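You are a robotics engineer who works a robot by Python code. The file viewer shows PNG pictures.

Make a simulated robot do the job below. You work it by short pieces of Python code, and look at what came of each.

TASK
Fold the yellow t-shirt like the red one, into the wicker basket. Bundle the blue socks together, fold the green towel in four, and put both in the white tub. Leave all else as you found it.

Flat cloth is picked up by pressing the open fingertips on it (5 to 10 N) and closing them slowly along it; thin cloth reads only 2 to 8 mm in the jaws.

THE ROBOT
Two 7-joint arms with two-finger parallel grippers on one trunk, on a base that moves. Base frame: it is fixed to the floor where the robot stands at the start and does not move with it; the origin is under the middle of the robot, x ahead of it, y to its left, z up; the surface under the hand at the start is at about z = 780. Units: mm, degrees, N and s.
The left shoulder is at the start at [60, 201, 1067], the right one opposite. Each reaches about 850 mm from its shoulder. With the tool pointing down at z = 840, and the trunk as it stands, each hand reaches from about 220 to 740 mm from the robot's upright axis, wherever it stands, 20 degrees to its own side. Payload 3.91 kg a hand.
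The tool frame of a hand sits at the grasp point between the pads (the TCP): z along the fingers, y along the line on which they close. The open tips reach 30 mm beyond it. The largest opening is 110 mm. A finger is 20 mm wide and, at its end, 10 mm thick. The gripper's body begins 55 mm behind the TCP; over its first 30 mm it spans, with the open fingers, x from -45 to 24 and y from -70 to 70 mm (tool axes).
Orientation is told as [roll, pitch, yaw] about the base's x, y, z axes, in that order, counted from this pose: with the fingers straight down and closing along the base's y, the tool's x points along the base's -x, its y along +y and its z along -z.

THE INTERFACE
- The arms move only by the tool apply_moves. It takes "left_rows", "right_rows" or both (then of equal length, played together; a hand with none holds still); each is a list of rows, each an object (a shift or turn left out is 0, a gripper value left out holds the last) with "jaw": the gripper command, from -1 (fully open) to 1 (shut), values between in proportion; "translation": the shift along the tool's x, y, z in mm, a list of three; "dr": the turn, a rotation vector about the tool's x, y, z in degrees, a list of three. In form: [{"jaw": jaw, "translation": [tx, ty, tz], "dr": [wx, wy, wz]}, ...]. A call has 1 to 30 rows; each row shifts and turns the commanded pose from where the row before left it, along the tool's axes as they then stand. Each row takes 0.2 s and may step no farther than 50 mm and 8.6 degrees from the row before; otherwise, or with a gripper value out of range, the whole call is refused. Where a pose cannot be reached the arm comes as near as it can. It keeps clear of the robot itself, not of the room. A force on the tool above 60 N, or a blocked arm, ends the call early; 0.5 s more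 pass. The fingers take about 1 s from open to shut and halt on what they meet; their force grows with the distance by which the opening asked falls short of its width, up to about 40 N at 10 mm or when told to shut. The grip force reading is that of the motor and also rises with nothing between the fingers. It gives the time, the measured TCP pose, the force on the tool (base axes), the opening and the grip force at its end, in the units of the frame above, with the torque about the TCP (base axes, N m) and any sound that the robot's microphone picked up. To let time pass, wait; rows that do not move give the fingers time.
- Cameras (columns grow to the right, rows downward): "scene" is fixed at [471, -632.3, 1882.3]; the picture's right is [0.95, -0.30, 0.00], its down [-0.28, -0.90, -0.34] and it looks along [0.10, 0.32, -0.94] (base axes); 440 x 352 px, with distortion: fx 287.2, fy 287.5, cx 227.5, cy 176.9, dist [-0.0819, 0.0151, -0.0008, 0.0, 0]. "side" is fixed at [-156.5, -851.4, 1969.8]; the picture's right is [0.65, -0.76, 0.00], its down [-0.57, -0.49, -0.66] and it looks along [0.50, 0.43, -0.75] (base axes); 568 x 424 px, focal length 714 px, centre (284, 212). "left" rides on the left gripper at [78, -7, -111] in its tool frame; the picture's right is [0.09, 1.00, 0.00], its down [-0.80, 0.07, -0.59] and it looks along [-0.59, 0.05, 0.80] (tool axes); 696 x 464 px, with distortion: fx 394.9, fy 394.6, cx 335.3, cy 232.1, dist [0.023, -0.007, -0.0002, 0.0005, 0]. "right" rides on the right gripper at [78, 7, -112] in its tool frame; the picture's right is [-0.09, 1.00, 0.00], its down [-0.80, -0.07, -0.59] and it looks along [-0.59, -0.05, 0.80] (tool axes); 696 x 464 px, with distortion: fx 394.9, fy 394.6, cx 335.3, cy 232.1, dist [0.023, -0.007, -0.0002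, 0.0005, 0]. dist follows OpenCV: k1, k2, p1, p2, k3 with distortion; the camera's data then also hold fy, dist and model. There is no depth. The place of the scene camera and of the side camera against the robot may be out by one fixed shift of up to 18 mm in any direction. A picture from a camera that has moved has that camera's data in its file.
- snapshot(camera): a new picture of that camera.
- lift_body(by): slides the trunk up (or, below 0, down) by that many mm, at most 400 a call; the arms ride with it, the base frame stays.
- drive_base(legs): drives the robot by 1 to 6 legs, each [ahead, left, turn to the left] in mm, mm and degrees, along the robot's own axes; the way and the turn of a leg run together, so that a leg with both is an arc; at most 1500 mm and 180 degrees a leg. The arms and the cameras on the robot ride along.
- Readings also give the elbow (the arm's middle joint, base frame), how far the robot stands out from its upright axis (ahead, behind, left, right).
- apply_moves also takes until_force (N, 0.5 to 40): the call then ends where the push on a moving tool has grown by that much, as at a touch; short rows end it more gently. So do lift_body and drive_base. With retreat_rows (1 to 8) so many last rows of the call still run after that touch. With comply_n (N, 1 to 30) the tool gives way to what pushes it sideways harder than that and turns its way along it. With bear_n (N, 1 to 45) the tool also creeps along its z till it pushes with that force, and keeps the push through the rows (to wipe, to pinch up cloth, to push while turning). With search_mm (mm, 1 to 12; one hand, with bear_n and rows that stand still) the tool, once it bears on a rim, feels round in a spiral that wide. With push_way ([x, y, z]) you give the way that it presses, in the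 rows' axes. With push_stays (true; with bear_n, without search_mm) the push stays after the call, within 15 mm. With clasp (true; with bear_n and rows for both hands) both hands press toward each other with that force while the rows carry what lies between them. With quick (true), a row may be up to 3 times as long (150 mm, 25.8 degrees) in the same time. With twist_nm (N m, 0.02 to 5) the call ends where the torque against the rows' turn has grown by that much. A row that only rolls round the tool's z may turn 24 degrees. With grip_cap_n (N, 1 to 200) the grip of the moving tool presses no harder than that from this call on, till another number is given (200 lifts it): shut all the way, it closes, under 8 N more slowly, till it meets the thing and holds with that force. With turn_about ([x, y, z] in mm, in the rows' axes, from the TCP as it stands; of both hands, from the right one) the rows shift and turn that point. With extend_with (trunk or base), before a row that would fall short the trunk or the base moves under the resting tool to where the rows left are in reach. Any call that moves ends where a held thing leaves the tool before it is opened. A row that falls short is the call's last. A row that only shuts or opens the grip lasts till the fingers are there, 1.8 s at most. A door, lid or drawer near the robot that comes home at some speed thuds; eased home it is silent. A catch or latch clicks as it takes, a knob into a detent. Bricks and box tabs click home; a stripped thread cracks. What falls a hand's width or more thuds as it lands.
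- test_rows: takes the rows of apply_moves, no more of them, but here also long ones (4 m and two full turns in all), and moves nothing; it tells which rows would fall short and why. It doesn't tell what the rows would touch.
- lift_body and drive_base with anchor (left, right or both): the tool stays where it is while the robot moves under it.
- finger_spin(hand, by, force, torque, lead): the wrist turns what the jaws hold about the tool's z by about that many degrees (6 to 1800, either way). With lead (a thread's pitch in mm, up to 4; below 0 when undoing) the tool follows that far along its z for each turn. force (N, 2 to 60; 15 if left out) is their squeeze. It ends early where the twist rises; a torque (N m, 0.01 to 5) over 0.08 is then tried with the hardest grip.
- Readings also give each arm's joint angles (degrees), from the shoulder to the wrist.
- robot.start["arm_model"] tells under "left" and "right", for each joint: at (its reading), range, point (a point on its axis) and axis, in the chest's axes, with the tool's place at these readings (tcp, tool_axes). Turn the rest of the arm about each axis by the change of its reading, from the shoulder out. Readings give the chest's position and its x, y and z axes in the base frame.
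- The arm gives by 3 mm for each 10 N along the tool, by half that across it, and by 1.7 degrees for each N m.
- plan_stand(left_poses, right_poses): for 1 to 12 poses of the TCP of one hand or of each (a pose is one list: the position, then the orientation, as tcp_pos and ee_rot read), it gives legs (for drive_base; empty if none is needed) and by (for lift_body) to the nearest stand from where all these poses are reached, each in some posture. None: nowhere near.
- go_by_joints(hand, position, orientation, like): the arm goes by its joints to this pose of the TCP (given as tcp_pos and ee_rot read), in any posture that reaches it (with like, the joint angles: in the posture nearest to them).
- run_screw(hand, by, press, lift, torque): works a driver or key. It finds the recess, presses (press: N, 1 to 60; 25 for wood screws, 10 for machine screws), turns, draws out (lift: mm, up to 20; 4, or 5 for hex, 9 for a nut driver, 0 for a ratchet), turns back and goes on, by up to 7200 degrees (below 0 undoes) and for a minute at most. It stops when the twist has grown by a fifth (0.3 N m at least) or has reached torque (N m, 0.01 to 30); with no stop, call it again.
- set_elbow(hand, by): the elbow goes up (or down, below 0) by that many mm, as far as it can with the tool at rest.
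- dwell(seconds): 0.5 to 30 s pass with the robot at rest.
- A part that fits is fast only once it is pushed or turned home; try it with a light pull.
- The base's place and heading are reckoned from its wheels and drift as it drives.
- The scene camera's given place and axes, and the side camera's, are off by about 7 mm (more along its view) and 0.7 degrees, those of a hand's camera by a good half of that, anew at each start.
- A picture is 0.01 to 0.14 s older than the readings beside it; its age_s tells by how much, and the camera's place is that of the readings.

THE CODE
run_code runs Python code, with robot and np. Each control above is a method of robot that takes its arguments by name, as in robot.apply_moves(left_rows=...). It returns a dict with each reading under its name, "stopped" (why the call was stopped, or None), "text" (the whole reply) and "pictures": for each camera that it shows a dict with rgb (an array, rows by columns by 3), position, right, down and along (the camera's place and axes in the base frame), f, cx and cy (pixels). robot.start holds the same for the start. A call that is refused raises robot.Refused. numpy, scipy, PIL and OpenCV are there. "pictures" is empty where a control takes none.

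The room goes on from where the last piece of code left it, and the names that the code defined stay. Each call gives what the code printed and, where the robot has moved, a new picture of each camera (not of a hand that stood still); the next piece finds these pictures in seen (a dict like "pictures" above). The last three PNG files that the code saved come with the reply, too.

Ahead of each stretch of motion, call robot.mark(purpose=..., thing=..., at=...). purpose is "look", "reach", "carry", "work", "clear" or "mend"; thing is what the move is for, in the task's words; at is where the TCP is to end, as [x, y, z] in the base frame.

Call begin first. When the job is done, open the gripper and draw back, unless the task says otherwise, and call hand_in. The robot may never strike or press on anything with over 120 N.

Request:
begin()

```text
The code runs in /workdir/runs/start0.
t: 0.0
left_tcp_pos: [434.9, 96.1, 954.3]
left_ee_rot: [0.0, 0.1, 0.0]
left_wrist_force: [0.0, 0.0, 0.0]
left_ft_torque: [0.0, 0.0, 0.0]
left_gripper_width: 109.8
left_finger_force: 0.2
left_joint angles: [-23.6, 33.4, -5.7, 104.5, -20.6, 50.7, 33.0]
left_elbow: [231.0, 228.0, 1358.0]
right_tcp_pos: [381.1, -231.3, 931.8]
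right_ee_rot: [0.0, 0.0, -0.1]
right_wrist_force: [0.0, 0.0, 0.0]
right_ft_torque: [0.0, 0.0, 0.0]
right_gripper_width: 109.8
right_finger_force: 0.0
right_joint angles: [-4.6, 20.8, -6.2, 119.5, -27.0, 42.5, 19.4]
right_elbow: [180.0, -301.0, 1367.0]
trunk travel left (down, up): [-511.0, 79.0]
robot x, y, heading: [-0.6, -0.2, -0.1]
stands out: [490.0, 290.0, 290.0, 360.0]
chest position: [1.9, -0.4, 1067.0]
chest axes: [[1.0, 0.0, -0.0018], [0.0, 1.0, 0.0004], [0.0018, -0.0004, 1.0]]
at 0 s; pictures: scene, right, left, side
```

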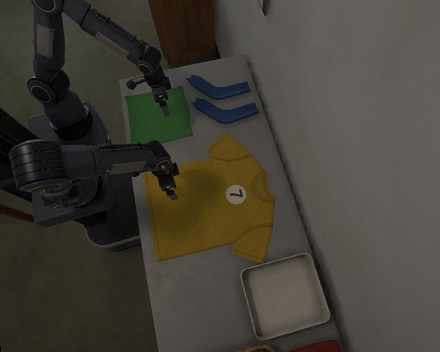

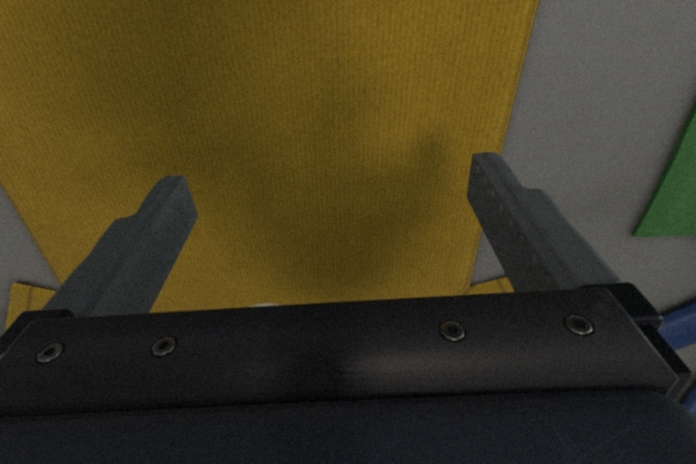

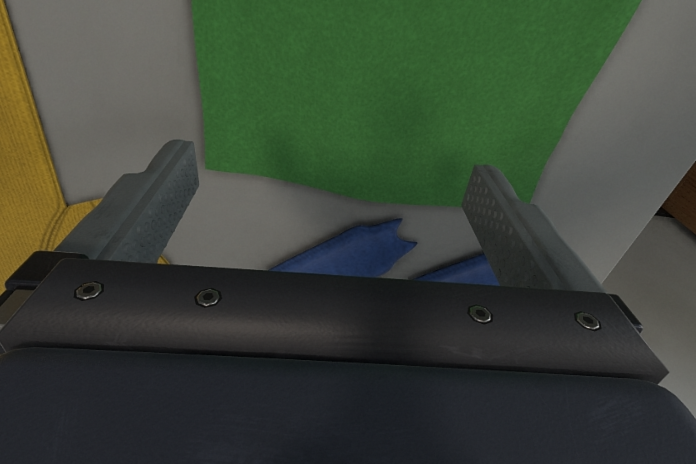

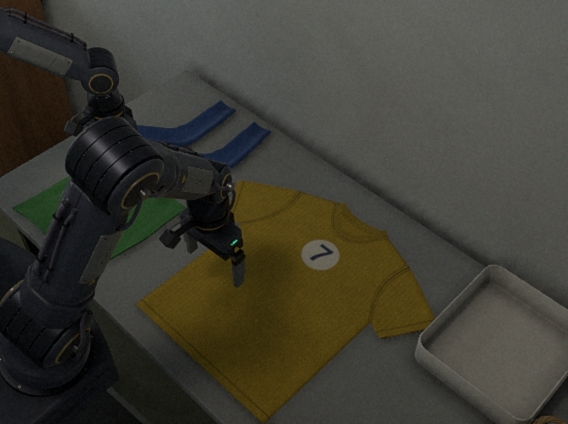

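```python
import cv2, numpy as np
from PIL import Image
print(robot.start.keys())
for k,p in robot.start['pictures'].items():
    print(k,{a:(b if a!='rgb' else b.shape) for a,b in p.items()})
print(robot.start['arm_model'])
def save(img,name,s=1,gain=1.0):
    im=np.clip(img.astype(float)*gain,0,255).astype(np.uint8)
    im=cv2.resize(im,None,fx=s,fy=s,interpolation=cv2.INTER_CUBIC)
    Image.fromarray(im).save(name)
P=robot.start['pictures']
save(P['scene']['rgb'],'scene.png',3,1.6)
save(P['side']['rgb'],'side.png',2.5,1.8)
print([m for m in dir(robot) if not m.startswith('_')])
```

```text
dict_keys(['stopped', 'text', 't', 'left_tcp_pos', 'left_ee_rot', 'left_wrist_force', 'left_ft_torque', 'left_gripper_width', 'left_finger_force', 'left_joint angles', 'left_elbow', 'right_tcp_pos', 'right_ee_rot', 'right_wrist_force', 'right_ft_torque', 'right_gripper_width', 'right_finger_force', 'right_joint angles', 'right_elbow', 'trunk travel left (down, up)', 'robot x, y, heading', 'stands out', 'chest position', 'chest axes', 'pictures', 'arm_model'])
scene {'position': array([ 471. , -632.3, 1882.3]), 'right': array([ 0.9542, -0.2993,  0.    ]), 'down': array([-0.2815, -0.8973, -0.34  ]), 'along': array([ 0.1018,  0.3244, -0.9404]), 'f': 287.2, 'cx': 227.5, 'cy': 176.9, 'fy': 287.5, 'dist': array([-0.0819,  0.0151, -0.0008,  0.    ,  0.    ]), 'model': 'radial', 'age_s': 0.113, 'rgb': (352, 440, 3)}
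right {'position': array([ 303.2, -224.7, 1042.6]), 'right': array([8.86e-02, 9.96e-01, 6.00e-04]), 'down': array([ 0.8009, -0.0716,  0.5946]), 'along': array([ 0.5923, -0.0521, -0.8041]), 'f': 394.9, 'cx': 335.3, 'cy': 232.1, 'fy': 394.6, 'dist': array([ 0.023 , -0.007 , -0.0002,  0.0005,  0.    ]), 'model': 'radial', 'age_s': 0.125, 'rgb': (464, 696, 3)}
left {'position': array([ 356.2,   89.3, 1066. ]), 'right': array([-8.810e-02,  9.961e-01,  6.000e-04]), 'down': array([0.8014, 0.0705, 0.5941]), 'along': array([ 0.5917,  0.0527, -0.8045]), 'f': 394.9, 'cx': 335.3, 'cy': 232.1, 'fy': 394.6, 'dist': array([ 0.023 , -0.007 , -0.0002,  0.0005,  0.    ]), 'model': 'radial', 'age_s': 0.109, 'rgb': (464, 696, 3)}
side {'position': array([-156.5, -851.4, 1969.8]), 'right': array([ 0.6455, -0.7638,  0.    ]), 'down': array([-0.5747, -0.4857, -0.6587]), 'along': array([ 0.5031,  0.4252, -0.7524]), 'f': 714.3, 'cx': 284.0, 'cy': 212.0, 'age_s': 0.126, 'rgb': (424, 568, 3)}
{'left': {'at': [-23.65, 33.44, -5.72, 104.47, -20.62, 50.67, 33.0], 'range': [[-129.0, 129.0], [-84.0, 118.0], [-147.0, 147.0], [2.0, 152.0], [-164.0, 164.0], [-115.0, 115.0], [-172.0, 172.0]], 'point': [[58.4, 146.6, -150.9], [58.1, 201.8, 0.3], [109.1, 209.8, 87.5], [228.2, 228.4, 291.1], [293.1, 186.3, 228.0], [431.1, 96.9, 93.9], [431.2, 96.8, 23.9]], 'axis': [[-0.0017, 0.3432, 0.9393], [0.4017, 0.8604, -0.3137], [-0.5032, -0.0789, -0.8606], [0.3233, 0.9063, -0.2721], [-0.6502, 0.4217, 0.632], [0.5447, 0.8386, 0.0008], [-0.0024, 0.0005, 1.0]], 'slides': [False, False, False, False, False, False, False], 'tcp': [431.6, 96.8, -111.1], 'tool_axes': [[-1.0, 0.0002, -0.0024], [0.0002, 1.0, -0.0005], [0.0024, -0.0005, -1.0]]}, 'right': {'at': [-4.63, 20.83, -6.19, 119.5, -26.97, 42.55, 19.36], 'range': [[-129.0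, 129.0], [-84.0, 118.0], [-147.0, 147.0], [2.0, 152.0], [-164.0, 164.0], [-115.0, 115.0], [-172.0, 172.0]], 'point': [[58.4, -145.9, -150.8], [58.1, -201.0, 0.4], [93.9, -230.8, 90.5], [177.4, -300.1, 300.7], [241.3, -277.8, 227.4], [377.2, -230.5, 71.5], [377.4, -230.5, 1.5]], 'axis': [[0.0017, 0.3426, -0.9395], [-0.0813, 0.9364, 0.3413], [0.3528, -0.2932, 0.8886], [0.0197, 0.9518, 0.3062], [0.6405, 0.2231, -0.7348], [-0.3306, 0.9438, -0.0016], [0.0031, -0.0006, -1.0]], 'slides': [False, False, False, False, False, False, False], 'tcp': [377.9, -230.6, -133.5], 'tool_axes': [[-1.0, 0.0009, -0.0031], [0.0009, 1.0, -0.0006], [0.0031, -0.0006, -1.0]]}}
['Refused', 'start']
at 0 s; pictures: scene.png, side.png
```

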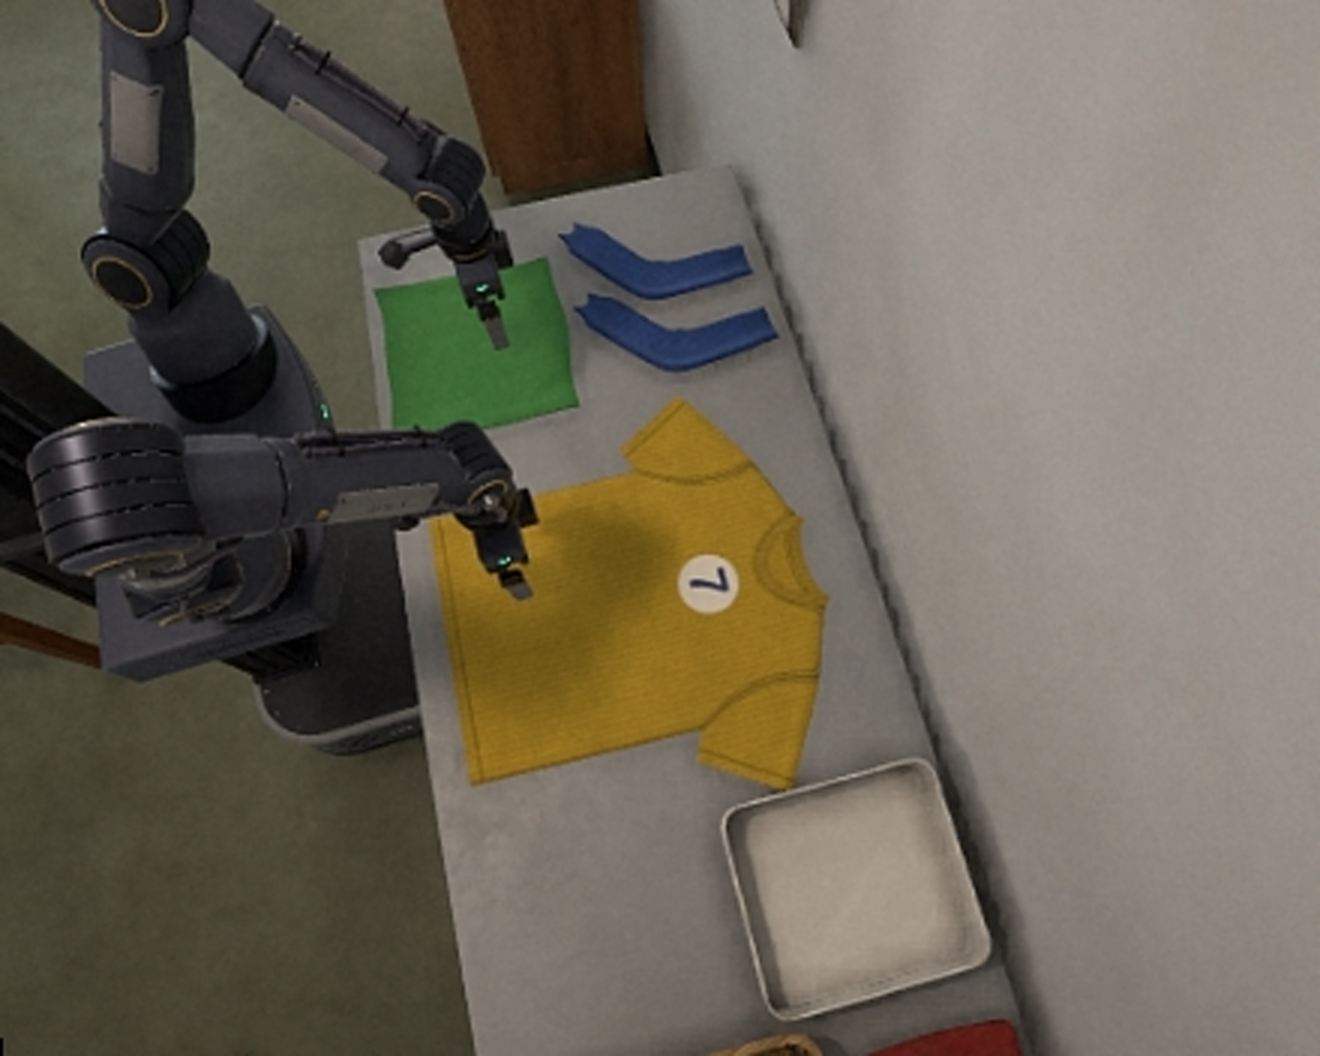

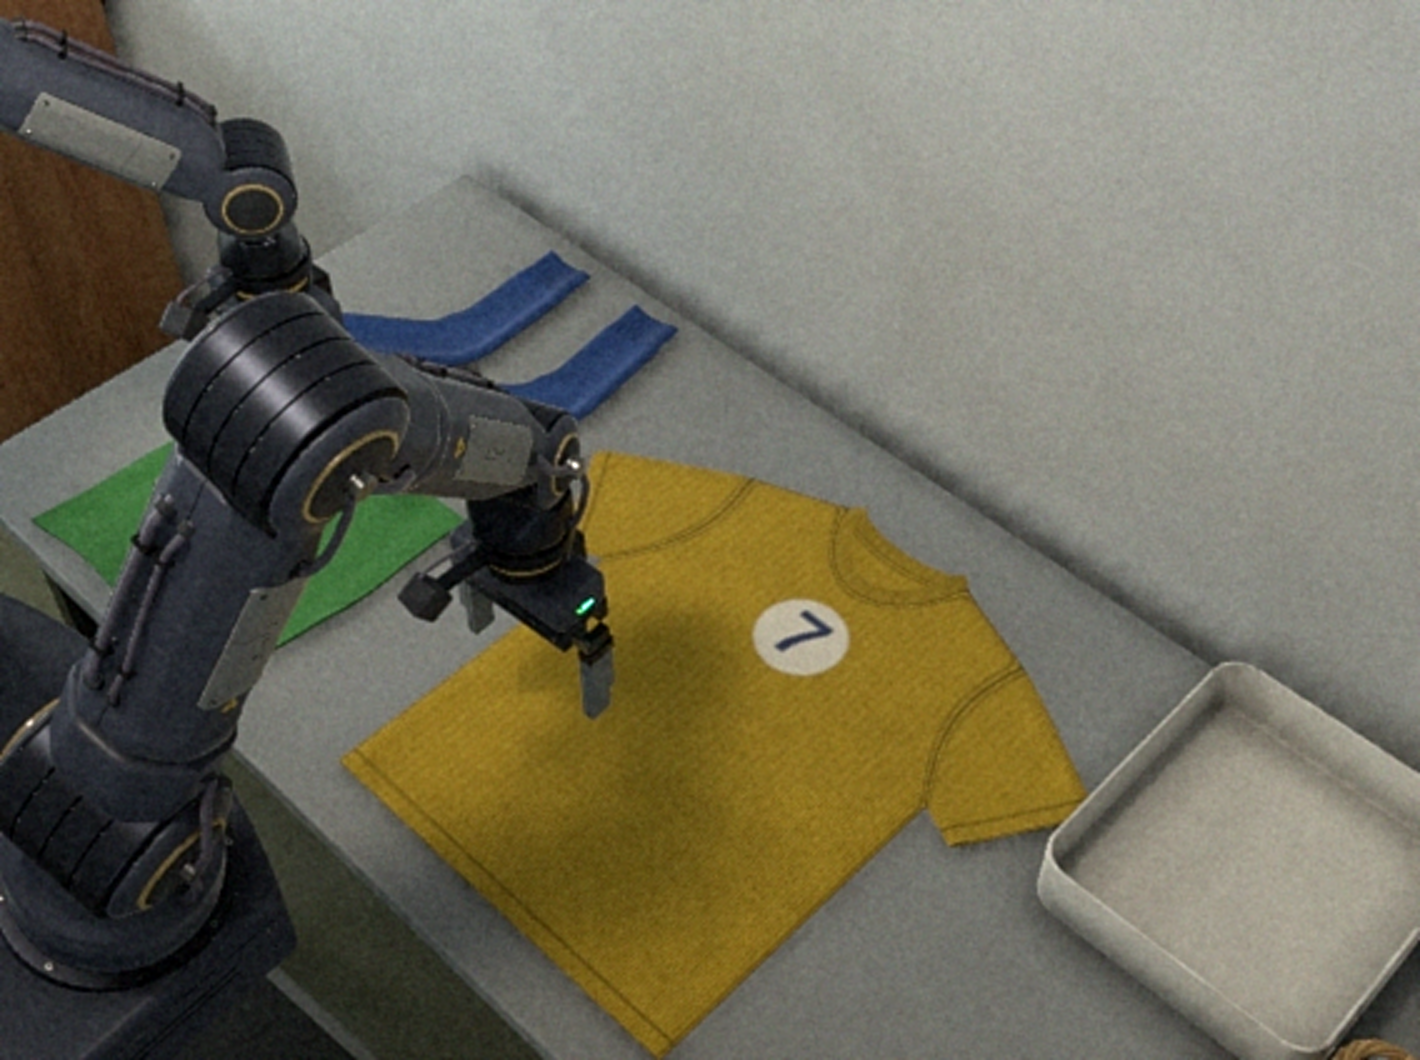

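```python
from scipy.spatial.transform import Rotation as Rot
def proj(p,X):
    X=np.asarray(X,float); d=X-p['position']
    x=d@p['right']; y=d@p['down']; z=d@p['along']
    x=x/z; y=y/z
    k=p.get('dist',np.zeros(5)); k=np.zeros(5) if k is None else k
    r2=x*x+y*y; rad=1+k[0]*r2+k[1]*r2**2+k[4]*r2**3
    xd=x*rad+2*k[2]*x*y+k[3]*(r2+2*x*x); yd=y*rad+k[2]*(r2+2*y*y)+2*k[3]*x*y
    u=p['f']*xd+p['cx']; v=p.get('fy',p['f'])*yd+p['cy']
    bad=(z<=1)|(r2>3.0)
    return np.stack([np.where(bad,-1e4,u),np.where(bad,-1e4,v)],-1)
def ray(p,u,v):
    K=np.array([[p['f'],0,p['cx']],[0,p.get('fy',p['f']),p['cy']],[0,0,1]])
    k=p.get('dist',None); k=np.zeros(5) if k is None else np.array(k,float)
    x,y=cv2.undistortPoints(np.array([[[u,v]]],float),K,k)[0,0]
    d=x*p['right']+y*p['down']+p['along']; return d/np.linalg.norm(d)
def hit(p,u,v,z=780):
    d=ray(p,u,v); return p['position']+d*(z-p['position'][2])/d[2]
def tri(obs):
    A=np.zeros((3,3));b=np.zeros(3)
    for p,u,v in obs:
        d=ray(p,u,v);M=np.eye(3)-np.outer(d,d);A+=M;b+=M@p['position']
    X=np.linalg.solve(A,b)
    return X,[np.round(proj(p,X)-[u,v],1) for p,u,v in obs]
def ortho(p,xr,yr,z=780,s=1.0,gain=1.5,name=None,grid=50,pts=None):
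    # picture: up = +x, left = +y
    xs=np.arange(xr[1],xr[0],-1/s); ys=np.arange(yr[1],yr[0],-1/s)
    Y,X=np.meshgrid(ys,xs); W=np.stack([X,Y,np.full_like(X,z)],-1)
    uv=proj(p,W).astype(np.float32)
    im=cv2.remap(p['rgb'],uv[...,0],uv[...,1],cv2.INTER_CUBIC)
    im=np.clip(im.astype(float)*gain,0,255).astype(np.uint8)
    if grid:
        ov=im.copy()
        for x in np.arange(np.ceil(xr[0]/grid)*grid,xr[1],grid):
            r=int(round((xr[1]-x)*s)); cv2.line(ov,(0,r),(im.shape[1],r),(255,255,255),1)
        for y in np.arange(np.ceil(yr[0]/grid)*grid,yr[1],grid):
            c=int(round((yr[1]-y)*s)); cv2.line(ov,(c,0),(c,im.shape[0]),(255,255,255),1)
        im=cv2.addWeighted(im,0.8,ov,0.2,0)
        g2=grid*(2 if grid*s<60 else 1)
        for x in np.arange(np.ceil(xr[0]/g2)*g2,xr[1],g2):
            cv2.putText(im,str(int(x)),(2,int((xr[1]-x)*s)+4),0,0.45,(0,255,255),1)
        for y in np.arange(np.ceil(yr[0]/g2)*g2,yr[1],g2):
            cv2.putText(im,str(int(y)),(int((yr[1]-y)*s)-14,12),0,0.45,(0,255,255),1)
    if pts is not None:
        for q in pts: cv2.circle(im,(int((yr[1]-q[1])*s),int((xr[1]-q[0])*s)),3,(255,0,255),-1)
    if name: Image.fromarray(im).save(name)
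    return im
def avg(cam,n=6):
    ps=[robot.snapshot(camera=cam) for i in range(n)]
    ps=[q['pictures'][cam] for q in ps]
    p=dict(ps[-1]); p['rgb']=np.mean([q['rgb'].astype(float) for q in ps],0).round().astype(np.uint8); return p
sc0=avg('scene'); sd0=avg('side')
ortho(sc0,(150,900),(-1100,520),name='o1.png',s=1.0)
ortho(sd0,(150,900),(-1100,520),name='o2.png',s=1.0,gain=1.8)
```

```text
at 0 s; pictures: o1.png, o2.png
```

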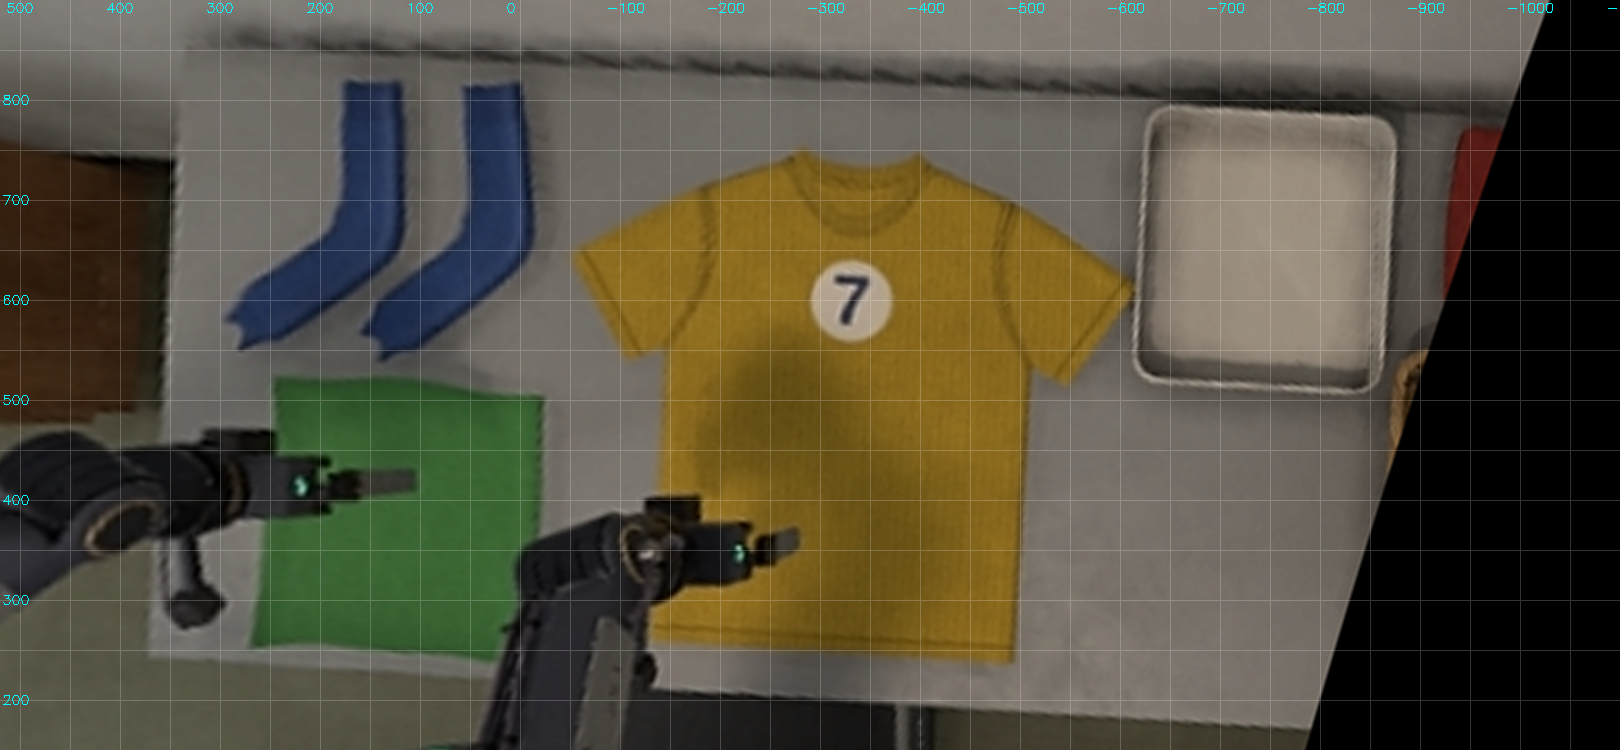

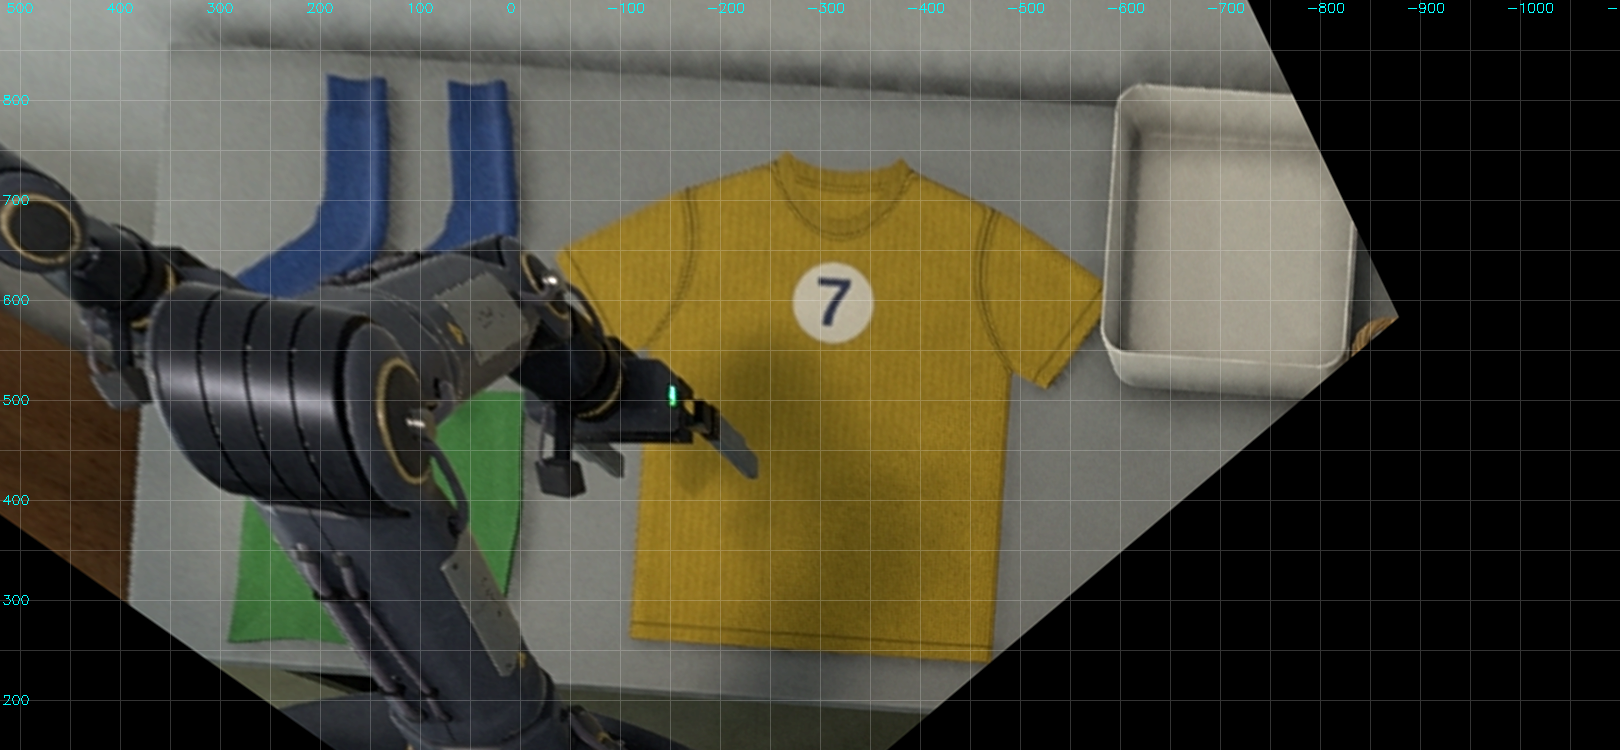

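```python
l0=avg('left',4); r0=avg('right',4)
ortho(l0,(150,900),(-600,520),name='o1.png',s=1.0,gain=1.3)
ortho(r0,(150,900),(-600,520),name='o2.png',s=1.0,gain=1.3)
save(sc0['rgb'][250:352,200:400],'c.png',7,1.7)
```

```text
at 0 s; pictures: o1.png, o2.png, c.png
```

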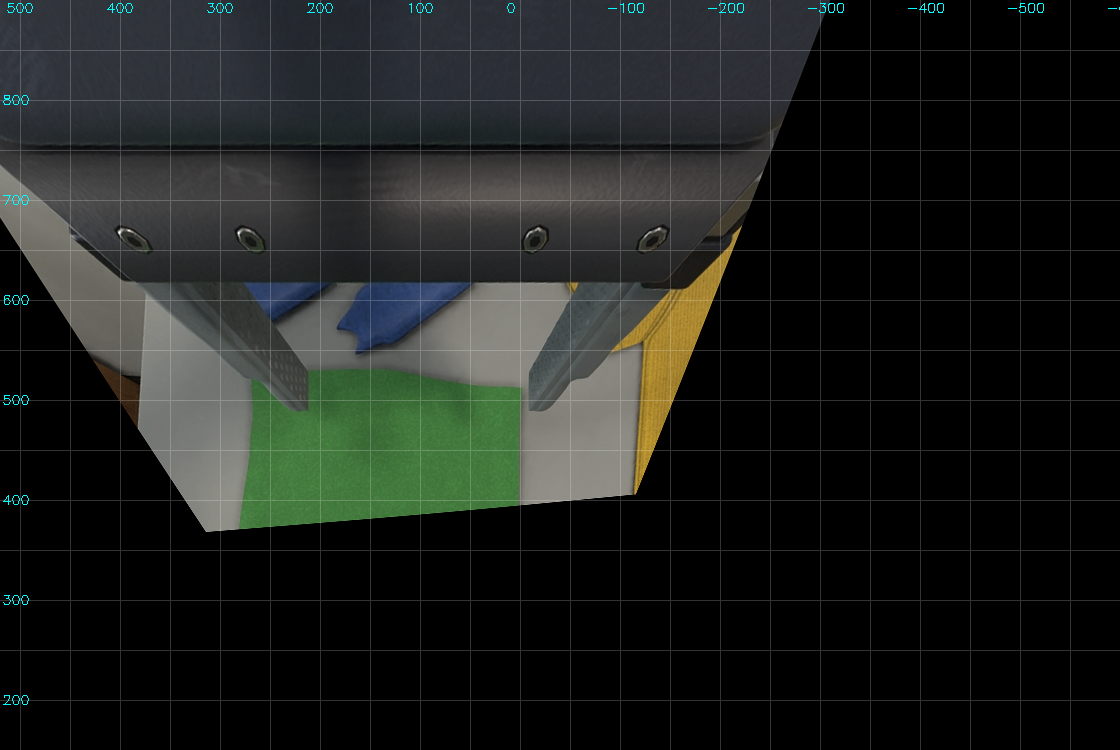

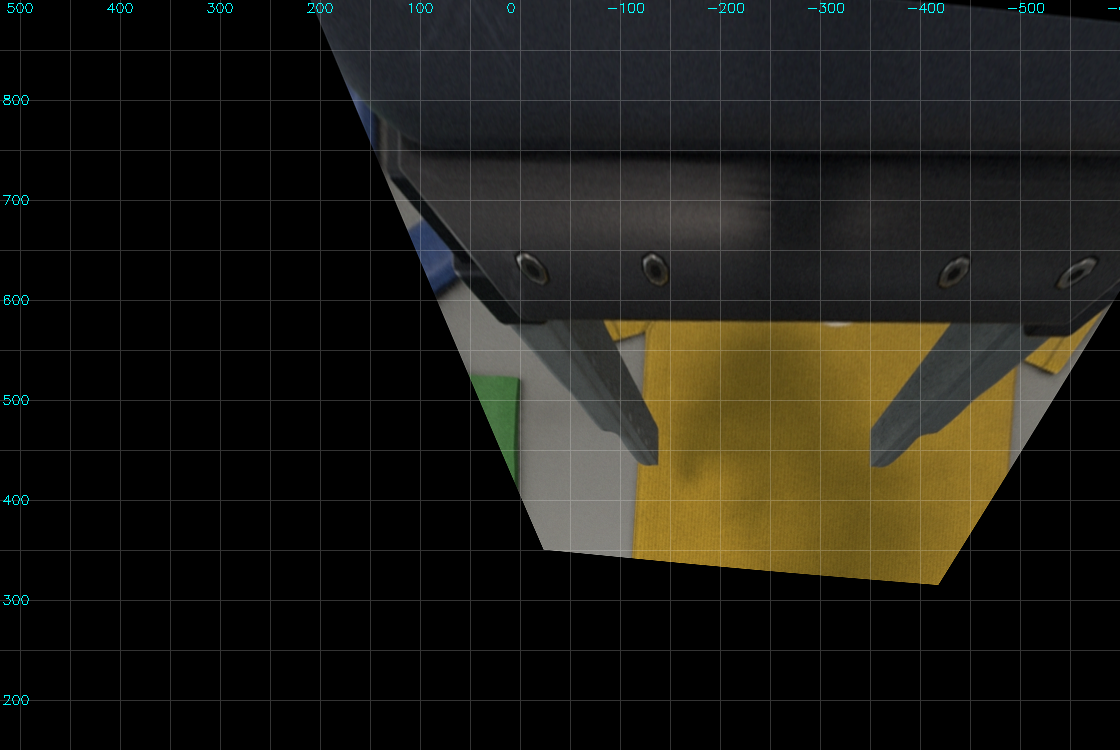

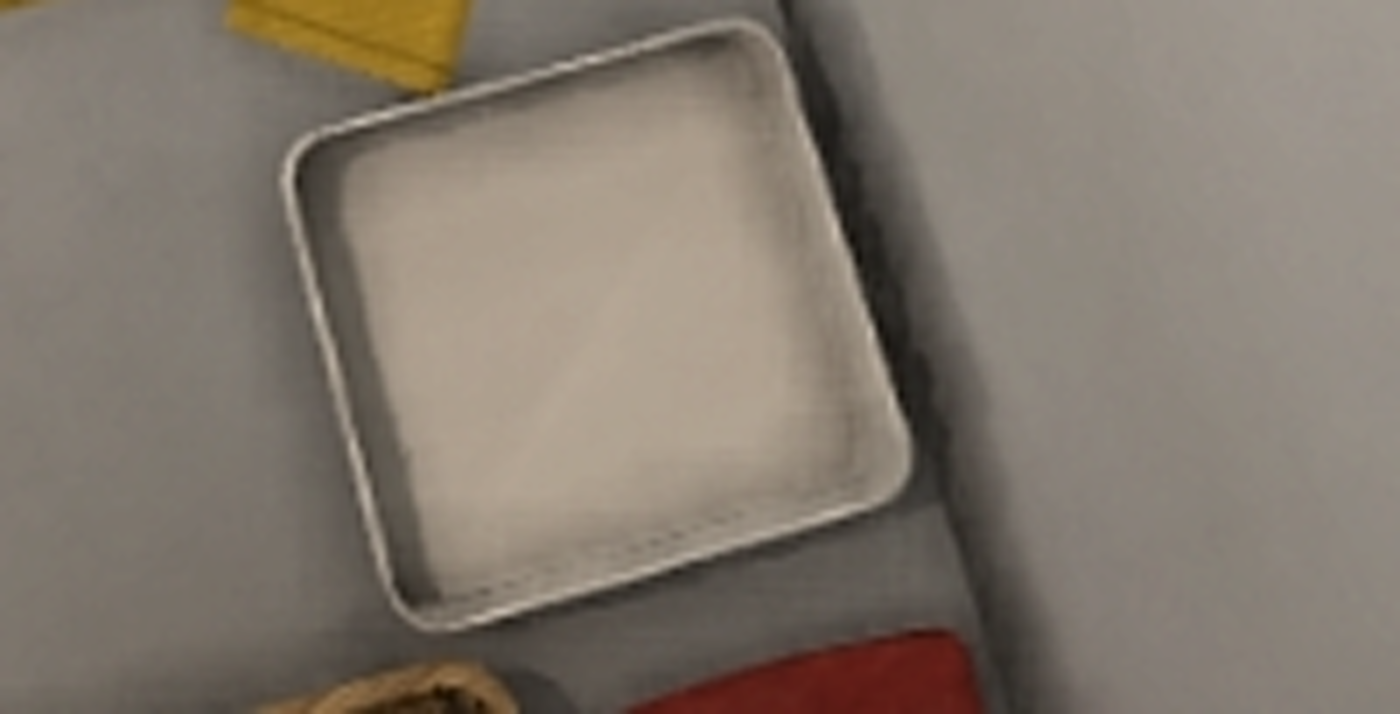

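```python
from scipy.spatial.transform import Slerp
from scipy.interpolate import PchipInterpolator, CubicSpline
R0=np.diag([-1.,1,-1])
def Rm(rpy): return Rot.from_euler('xyz',rpy,degrees=True).as_matrix()@R0
def rpy(R): return Rot.from_matrix(R@R0).as_euler('xyz',degrees=True)
S={'last':robot.start}
def cur(h):
    r=S['last']; return np.array(r[h+'_tcp_pos'],float),Rm(r[h+'_ee_rot'])
def jaw_of(w): return float(np.clip(1-2*w/110.,-1,1))
def mkrows(p,R,poses):
    rows=[]
    for q,Q,j in poses:
        row={'translation':[float(v) for v in R.T@(q-p)],'dr':[float(v) for v in Rot.from_matrix(R.T@Q).as_rotvec(degrees=True)]}
        if j is not None: row['jaw']=float(j)
        rows.append(row); p,R=q,Q
    return rows
def show(r,hands=('left','right')):
    print('t',r['t'],'stopped',r['stopped'],'base',r['robot x, y, heading'],'chest z',r['chest position'][2])
    for h in hands:
        print(' ',h,'pos',r[h+'_tcp_pos'],'rot',r[h+'_ee_rot'],'F',r[h+'_wrist_force'],'w',r[h+'_gripper_width'],'gf',r[h+'_finger_force'],'elb',r[h+'_elbow'],'q',r[h+'_joint angles'])
def do(fn,**k):
    r=getattr(robot,fn)(**k); S['last']=r; return r
save(sc0['rgb'][90:260,10:160],'c.png',6,2.5)
save(sd0['rgb'][220:424,0:230],'d.png',5,3)
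sc1=dict(sc0); sc1['position']=sc0['position']+[7,19,0]
print(tri([(sc1,110,207),(sd0,118,378)]))
for z in (750,800,850,900): print(z,hit(sc1,110,207,z),hit(sd0,118,378,z), hit(sc1,108,137,z))
```

```text
(array([ 123.46936621, -227.10510527,  815.22522148]), [array([-0. , -0.1]), array([0.1, 0.1])])
750 [ 101.91154327 -203.78166956  750.        ] [ 139.23761616 -191.53520597  750.        ] [145.84679155 118.98949309 750.        ]
800 [ 118.518823  -221.8651426  800.       ] [ 127.11523478 -218.58327918  800.        ] [160.5139826   86.65312053 800.        ]
850 [ 135.12610273 -239.94861564  850.        ] [ 114.9928534  -245.63135239  850.        ] [175.18117365  54.31674796 850.        ]
900 [ 151.73338246 -258.03208868  900.        ] [ 102.87047202 -272.6794256   900.        ] [189.84836469  21.9803754  900.        ]
at 0 s; pictures: c.png, d.png
```

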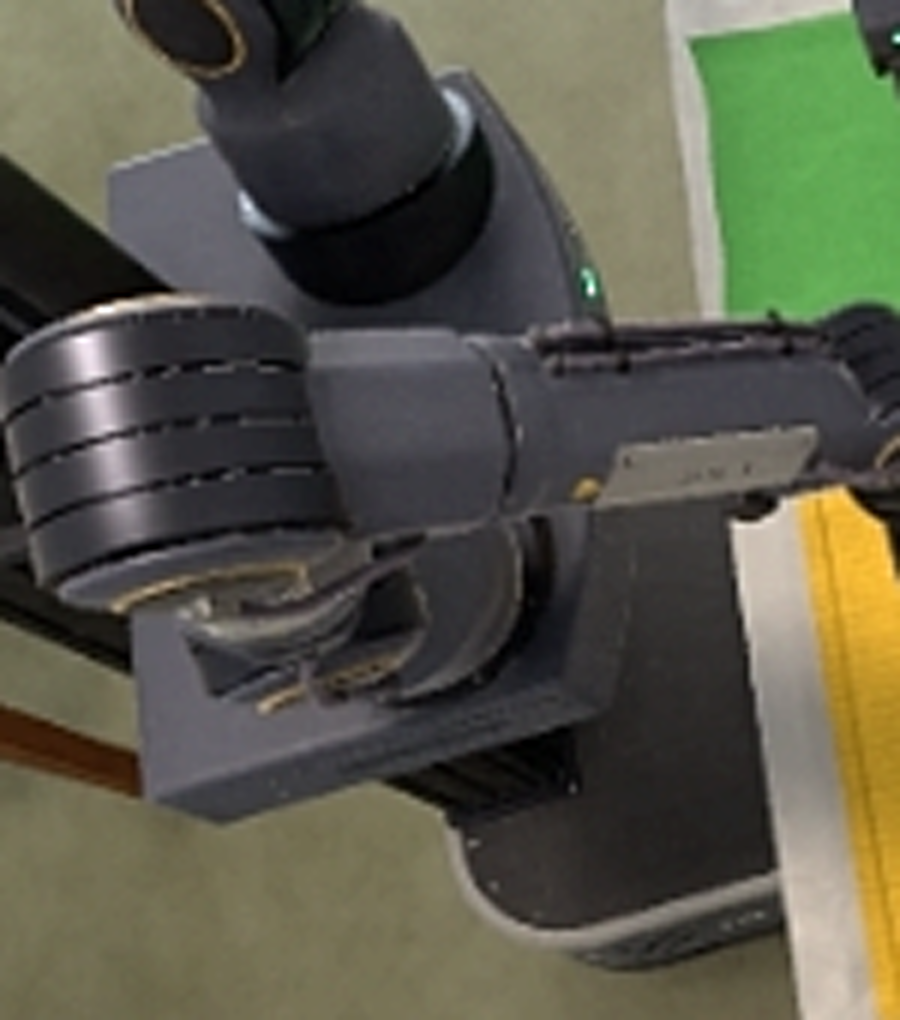

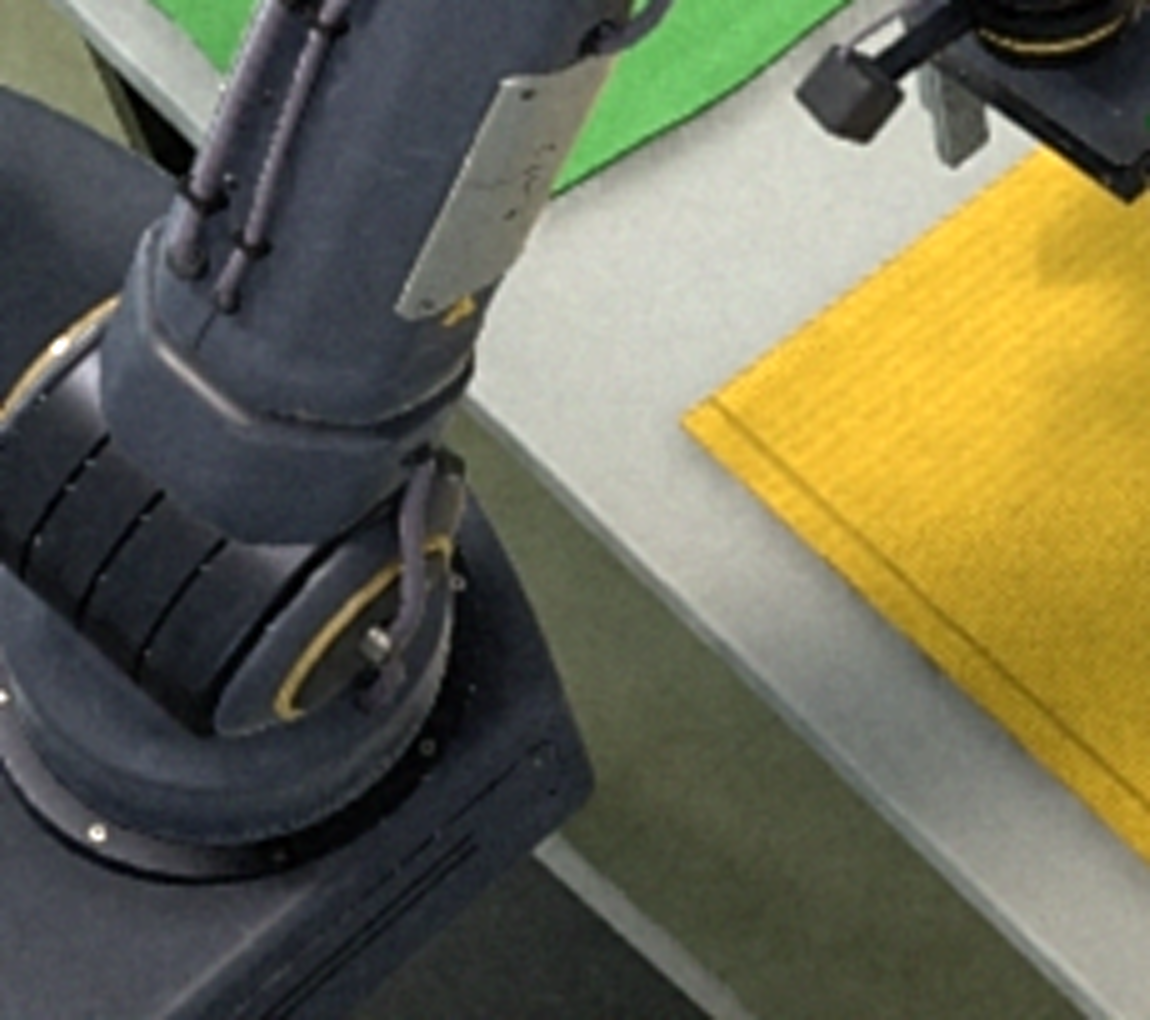

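```python
robot.mark(purpose='reach',thing='yellow t-shirt',at=[353,-527,932])
r=do('drive_base',legs=[[-5,-273,-3.5]]); show(r); print(r['text'])
def path(h,wps,v=45,w=8.0,start=None,n=None,ease=True):
    """wps: list of (pos, rpy or R, jaw or None). smooth path through the waypoints -> list of poses"""
    p,R=cur(h) if start is None else start
    Ps=[p]+[np.array(a[0],float) for a in wps]
    Rs=[R]+[(Rm(a[1]) if np.ndim(a[1])==1 else a[1]) for a in wps]
    d=[max(np.linalg.norm(Ps[i+1]-Ps[i])/v,np.degrees(Rot.from_matrix(Rs[i].T@Rs[i+1]).magnitude())/w,0.05) for i in range(len(wps))]
    T=np.r_[0,np.cumsum(d)]
    f=PchipInterpolator(T,np.array(Ps)) if len(Ps)>2 else (lambda t: Ps[0]+(Ps[1]-Ps[0])*t/T[-1])
    sl=Slerp(T,Rot.from_matrix(Rs))
    j0=S.get('jaw_'+h,-1.0); J=[j0]
    for a in wps: J.append(J[-1] if len(a)<3 or a[2] is None else a[2])
    N=n or max(1,int(np.ceil(T[-1])))
    while True:
        ts=np.linspace(0,T[-1],N+1)[1:]; ts[-1]=T[-1]
        out=[(np.array(f(t)),sl(t).as_matrix(),float(np.interp(t,T,J))) for t in ts]
        rows=mkrows(p,R,out)
        if n or all(np.linalg.norm(a['translation'])<49.5 and np.linalg.norm(a['dr'])<8.5 for a in rows): return out
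        N+=1
def both(L=None,Rr=None,**k):
    o={}
    if L is not None: o['left']=path('left',L,**k)
    if Rr is not None: o['right']=path('right',Rr,**k)
    if len(o)==2:
        n=max(len(a) for a in o.values())
        o={'left':path('left',L,n=n,**k),'right':path('right',Rr,n=n,**k)}
    return o
def torows(o): return {h+'_rows':mkrows(*cur(h),ps) for h,ps in o.items()}
def test(o):
    r=robot.test_rows(**torows(o)); print(r['text']); return r
def run(o,quiet=False,**k):
    rows=torows(o); n=len(next(iter(rows.values())))
    assert n<=30,n
    r=do('apply_moves',**rows,**k)
    for h,ps in o.items():
        js=[a[2] for a in ps if a[2] is not None]
        if js: S['jaw_'+h]=js[-1]
    if not quiet: show(r,list(o))
    return r
o=both(Rr=[([455,-850,1110],[0,-8,-80],None)])
print(len(o['right'])); test(o)
```

```text
t 2.0 stopped None base [-15.6, -273.4, -3.6] chest z 1067.0
  left pos [426.1, -202.8, 954.6] rot [0.0, 0.1, -3.6] F [-0.1, 0.1, -0.2] w 109.8 gf 0.0 elb [230.0, -60.0, 1358.0] q [-23.5, 33.4, -5.7, 104.5, -20.6, 50.8, 32.9]
  right pos [351.7, -526.2, 932.5] rot [0.0, 0.1, -3.6] F [0.2, 0.2, -0.1] w 109.8 gf 0.1 elb [146.0, -584.0, 1367.0] q [-4.7, 20.8, -6.1, 119.4, -26.9, 42.7, 19.4]
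t: 2.0
left_tcp_pos: [426.1, -202.8, 954.6]
left_ee_rot: [0.0, 0.1, -3.6]
left_wrist_force: [-0.1, 0.1, -0.2]
left_ft_torque: [-0.01, -0.01, 0.0]
left_gripper_width: 109.8
left_finger_force: 0.0
left_joint angles: [-23.5, 33.4, -5.7, 104.5, -20.6, 50.8, 32.9]
left_elbow: [230.0, -60.0, 1358.0]
right_tcp_pos: [351.7, -526.2, 932.5]
right_ee_rot: [0.0, 0.1, -3.6]
right_wrist_force: [0.2, 0.2, -0.1]
right_ft_torque: [-0.02, 0.02, 0.0]
right_gripper_width: 109.8
right_finger_force: 0.1
right_joint angles: [-4.7, 20.8, -6.1, 119.4, -26.9, 42.7, 19.4]
right_elbow: [146.0, -584.0, 1367.0]
trunk travel left (down, up): [-511.0, 79.0]
robot x, y, heading: [-15.6, -273.4, -3.6]
stands out: [490.0, 290.0, 290.0, 360.0]
chest position: [-12.3, -272.5, 1067.0]
chest axes: [[0.998, -0.0631, -0.0017], [0.0631, 0.998, -0.0007], [0.0017, 0.0006, 1.0]]
10
every row is in reach
at 2 s; pictures: scene, right, left, side
```

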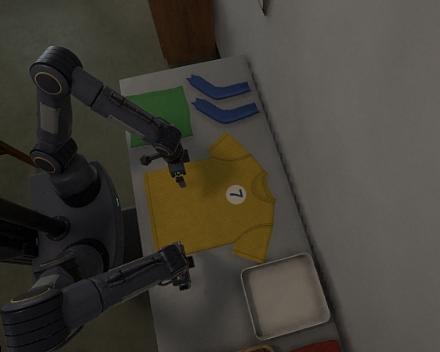

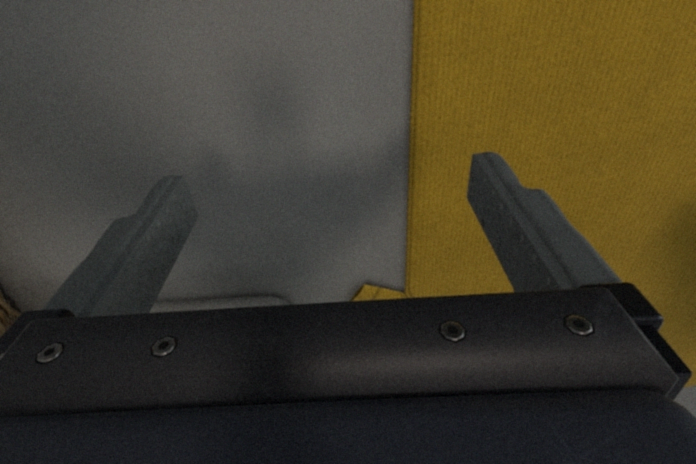

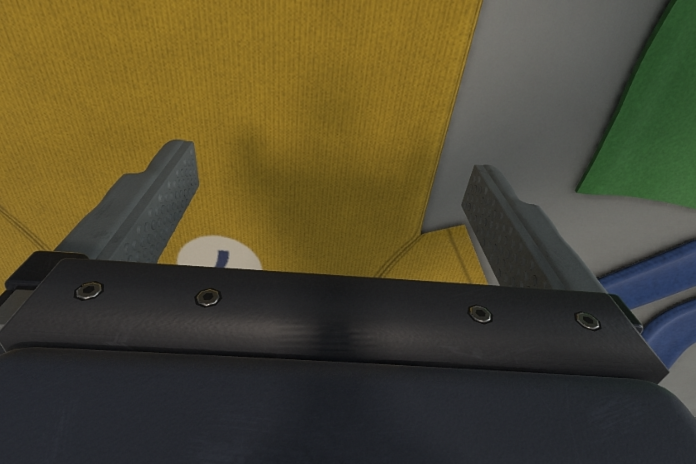

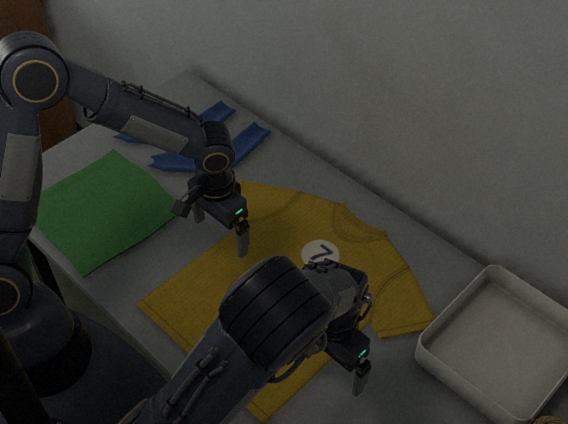

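```python
sc2=avg('scene'); sd2=avg('side'); l2=avg('left',4); r2=avg('right',4)
# camera in tool frame
def camrel(p,pos,rot):
    R=Rm(rot); return R.T@(p['position']-pos), R.T@np.stack([p['right'],p['down'],p['along']],1)
CR={h:camrel(P[h],np.array(robot.start[h+'_tcp_pos']),robot.start[h+'_ee_rot']) for h in ('left','right')}
def vcam(h,pos,rot):
    R=Rm(rot); t,A=CR[h]; A=R@A
    p={k:v for k,v in P[h].items() if k!='rgb'}; p.update(position=np.array(pos)+R@t,right=A[:,0],down=A[:,1],along=A[:,2]); return p
pts=np.array([[530,-850,860],[230,-850,860],[530,-1200,860],[230,-1200,860],[780,-910,790],[570,-910,790],[780,-1150,790],[570,-1150,790]])
for pos,rot in [([455,-850,1110],[0,-8,-80]),([500,-850,1130],[0,0,-85]),([500,-870,1130],[0,0,-90]),([490,-850,1150],[0,0,-85])]:
    c=vcam('right',pos,rot); print(pos,rot,c['position'].round()); print(proj(c,pts).round().tolist())
    test(both(Rr=[(pos,rot,None)]))
```

```text
[455, -850, 1110] [0, -8, -80] [ 445. -758. 1209.]
[[425.0, 15.0], [30.0, -24.0], [364.0, 285.0], [147.0, 275.0], [629.0, 77.0], [437.0, 61.0], [531.0, 235.0], [393.0, 227.0]]
every row is in reach
[500, -850, 1130] [0, 0, -85] [ 500. -772. 1241.]
[[369.0, 48.0], [29.0, 47.0], [356.0, 315.0], [144.0, 316.0], [587.0, 91.0], [398.0, 92.0], [525.0, 256.0], [382.0, 256.0]]
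right hand would fall short: row 11 (row 11: the arm is stretched; short by 5.0 mm and 1.0 degrees; the last pose is in reach with the trunk moved by 50.0 mm; with extend_with the robot looks for a place from which the rows are in reach)
[500, -870, 1130] [0, 0, -90] [ 506. -792. 1241.]
[[368.0, 19.0], [30.0, 51.0], [378.0, 303.0], [166.0, 317.0], [606.0, 48.0], [403.0, 68.0], [550.0, 232.0], [400.0, 242.0]]
right hand would fall short: row 11 (row 11: joint 4 at its end (1 is at the shoulder); short by 17.0 mm and 3.0 degrees; the last pose is in reach with the trunk moved by 50.0 mm; with extend_with the robot looks for a place from which the rows are in reach)
[490, -850, 1150] [0, 0, -85] [ 490. -772. 1261.]
[[379.0, 43.0], [54.0, 42.0], [363.0, 305.0], [156.0, 305.0], [587.0, 86.0], [404.0, 87.0], [526.0, 248.0], [388.0, 248.0]]
right hand would fall short: row 11 (row 11: joint 4, 6 at its end (1 is at the shoulder); short by 6.0 mm and 1.0 degrees; the last pose is in reach with the trunk moved by 50.0 mm; with extend_with the robot looks for a place from which the rows are in reach)
at 2 s; pictures: scene, side
```

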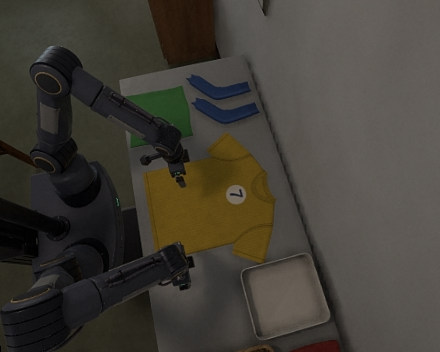

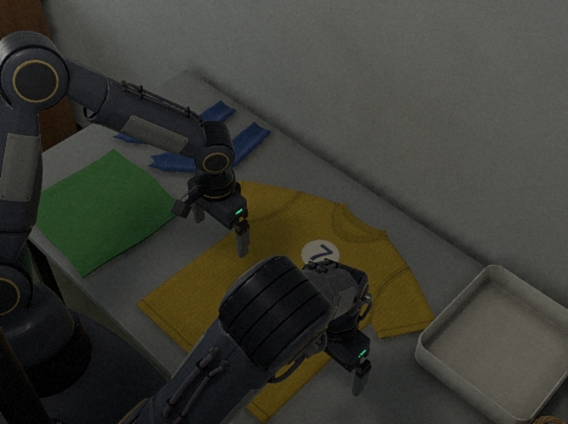

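```python
o=both(Rr=[([475,-850,1100],[0,-8,-80],jaw_of(16))])
t=test(o)
robot.mark(purpose='look',thing='red t-shirt and wicker basket',at=[475,-850,1100])
r=run(o)
r3=avg('right',8)
save(r3['rgb'][:330],'c.png',2.2,1.5)
ortho(r3,(100,900),(-1450,-750),name='o1.png',s=1.5,gain=1.5)
```

```text
every row is in reach
t 5.1 stopped None base [-15.6, -273.4, -3.6] chest z 1067.0
  right pos [473.9, -850.8, 1100.9] rot [0.0, -8.0, -79.7] F [-0.1, -0.3, -0.2] w 16.3 gf 0.0 elb [217.0, -634.0, 1304.0] q [15.7, 36.4, -22.6, 44.3, -8.9, 84.3, 43.1]
at 5 s; pictures: scene, right, side, c.png, o1.png
```

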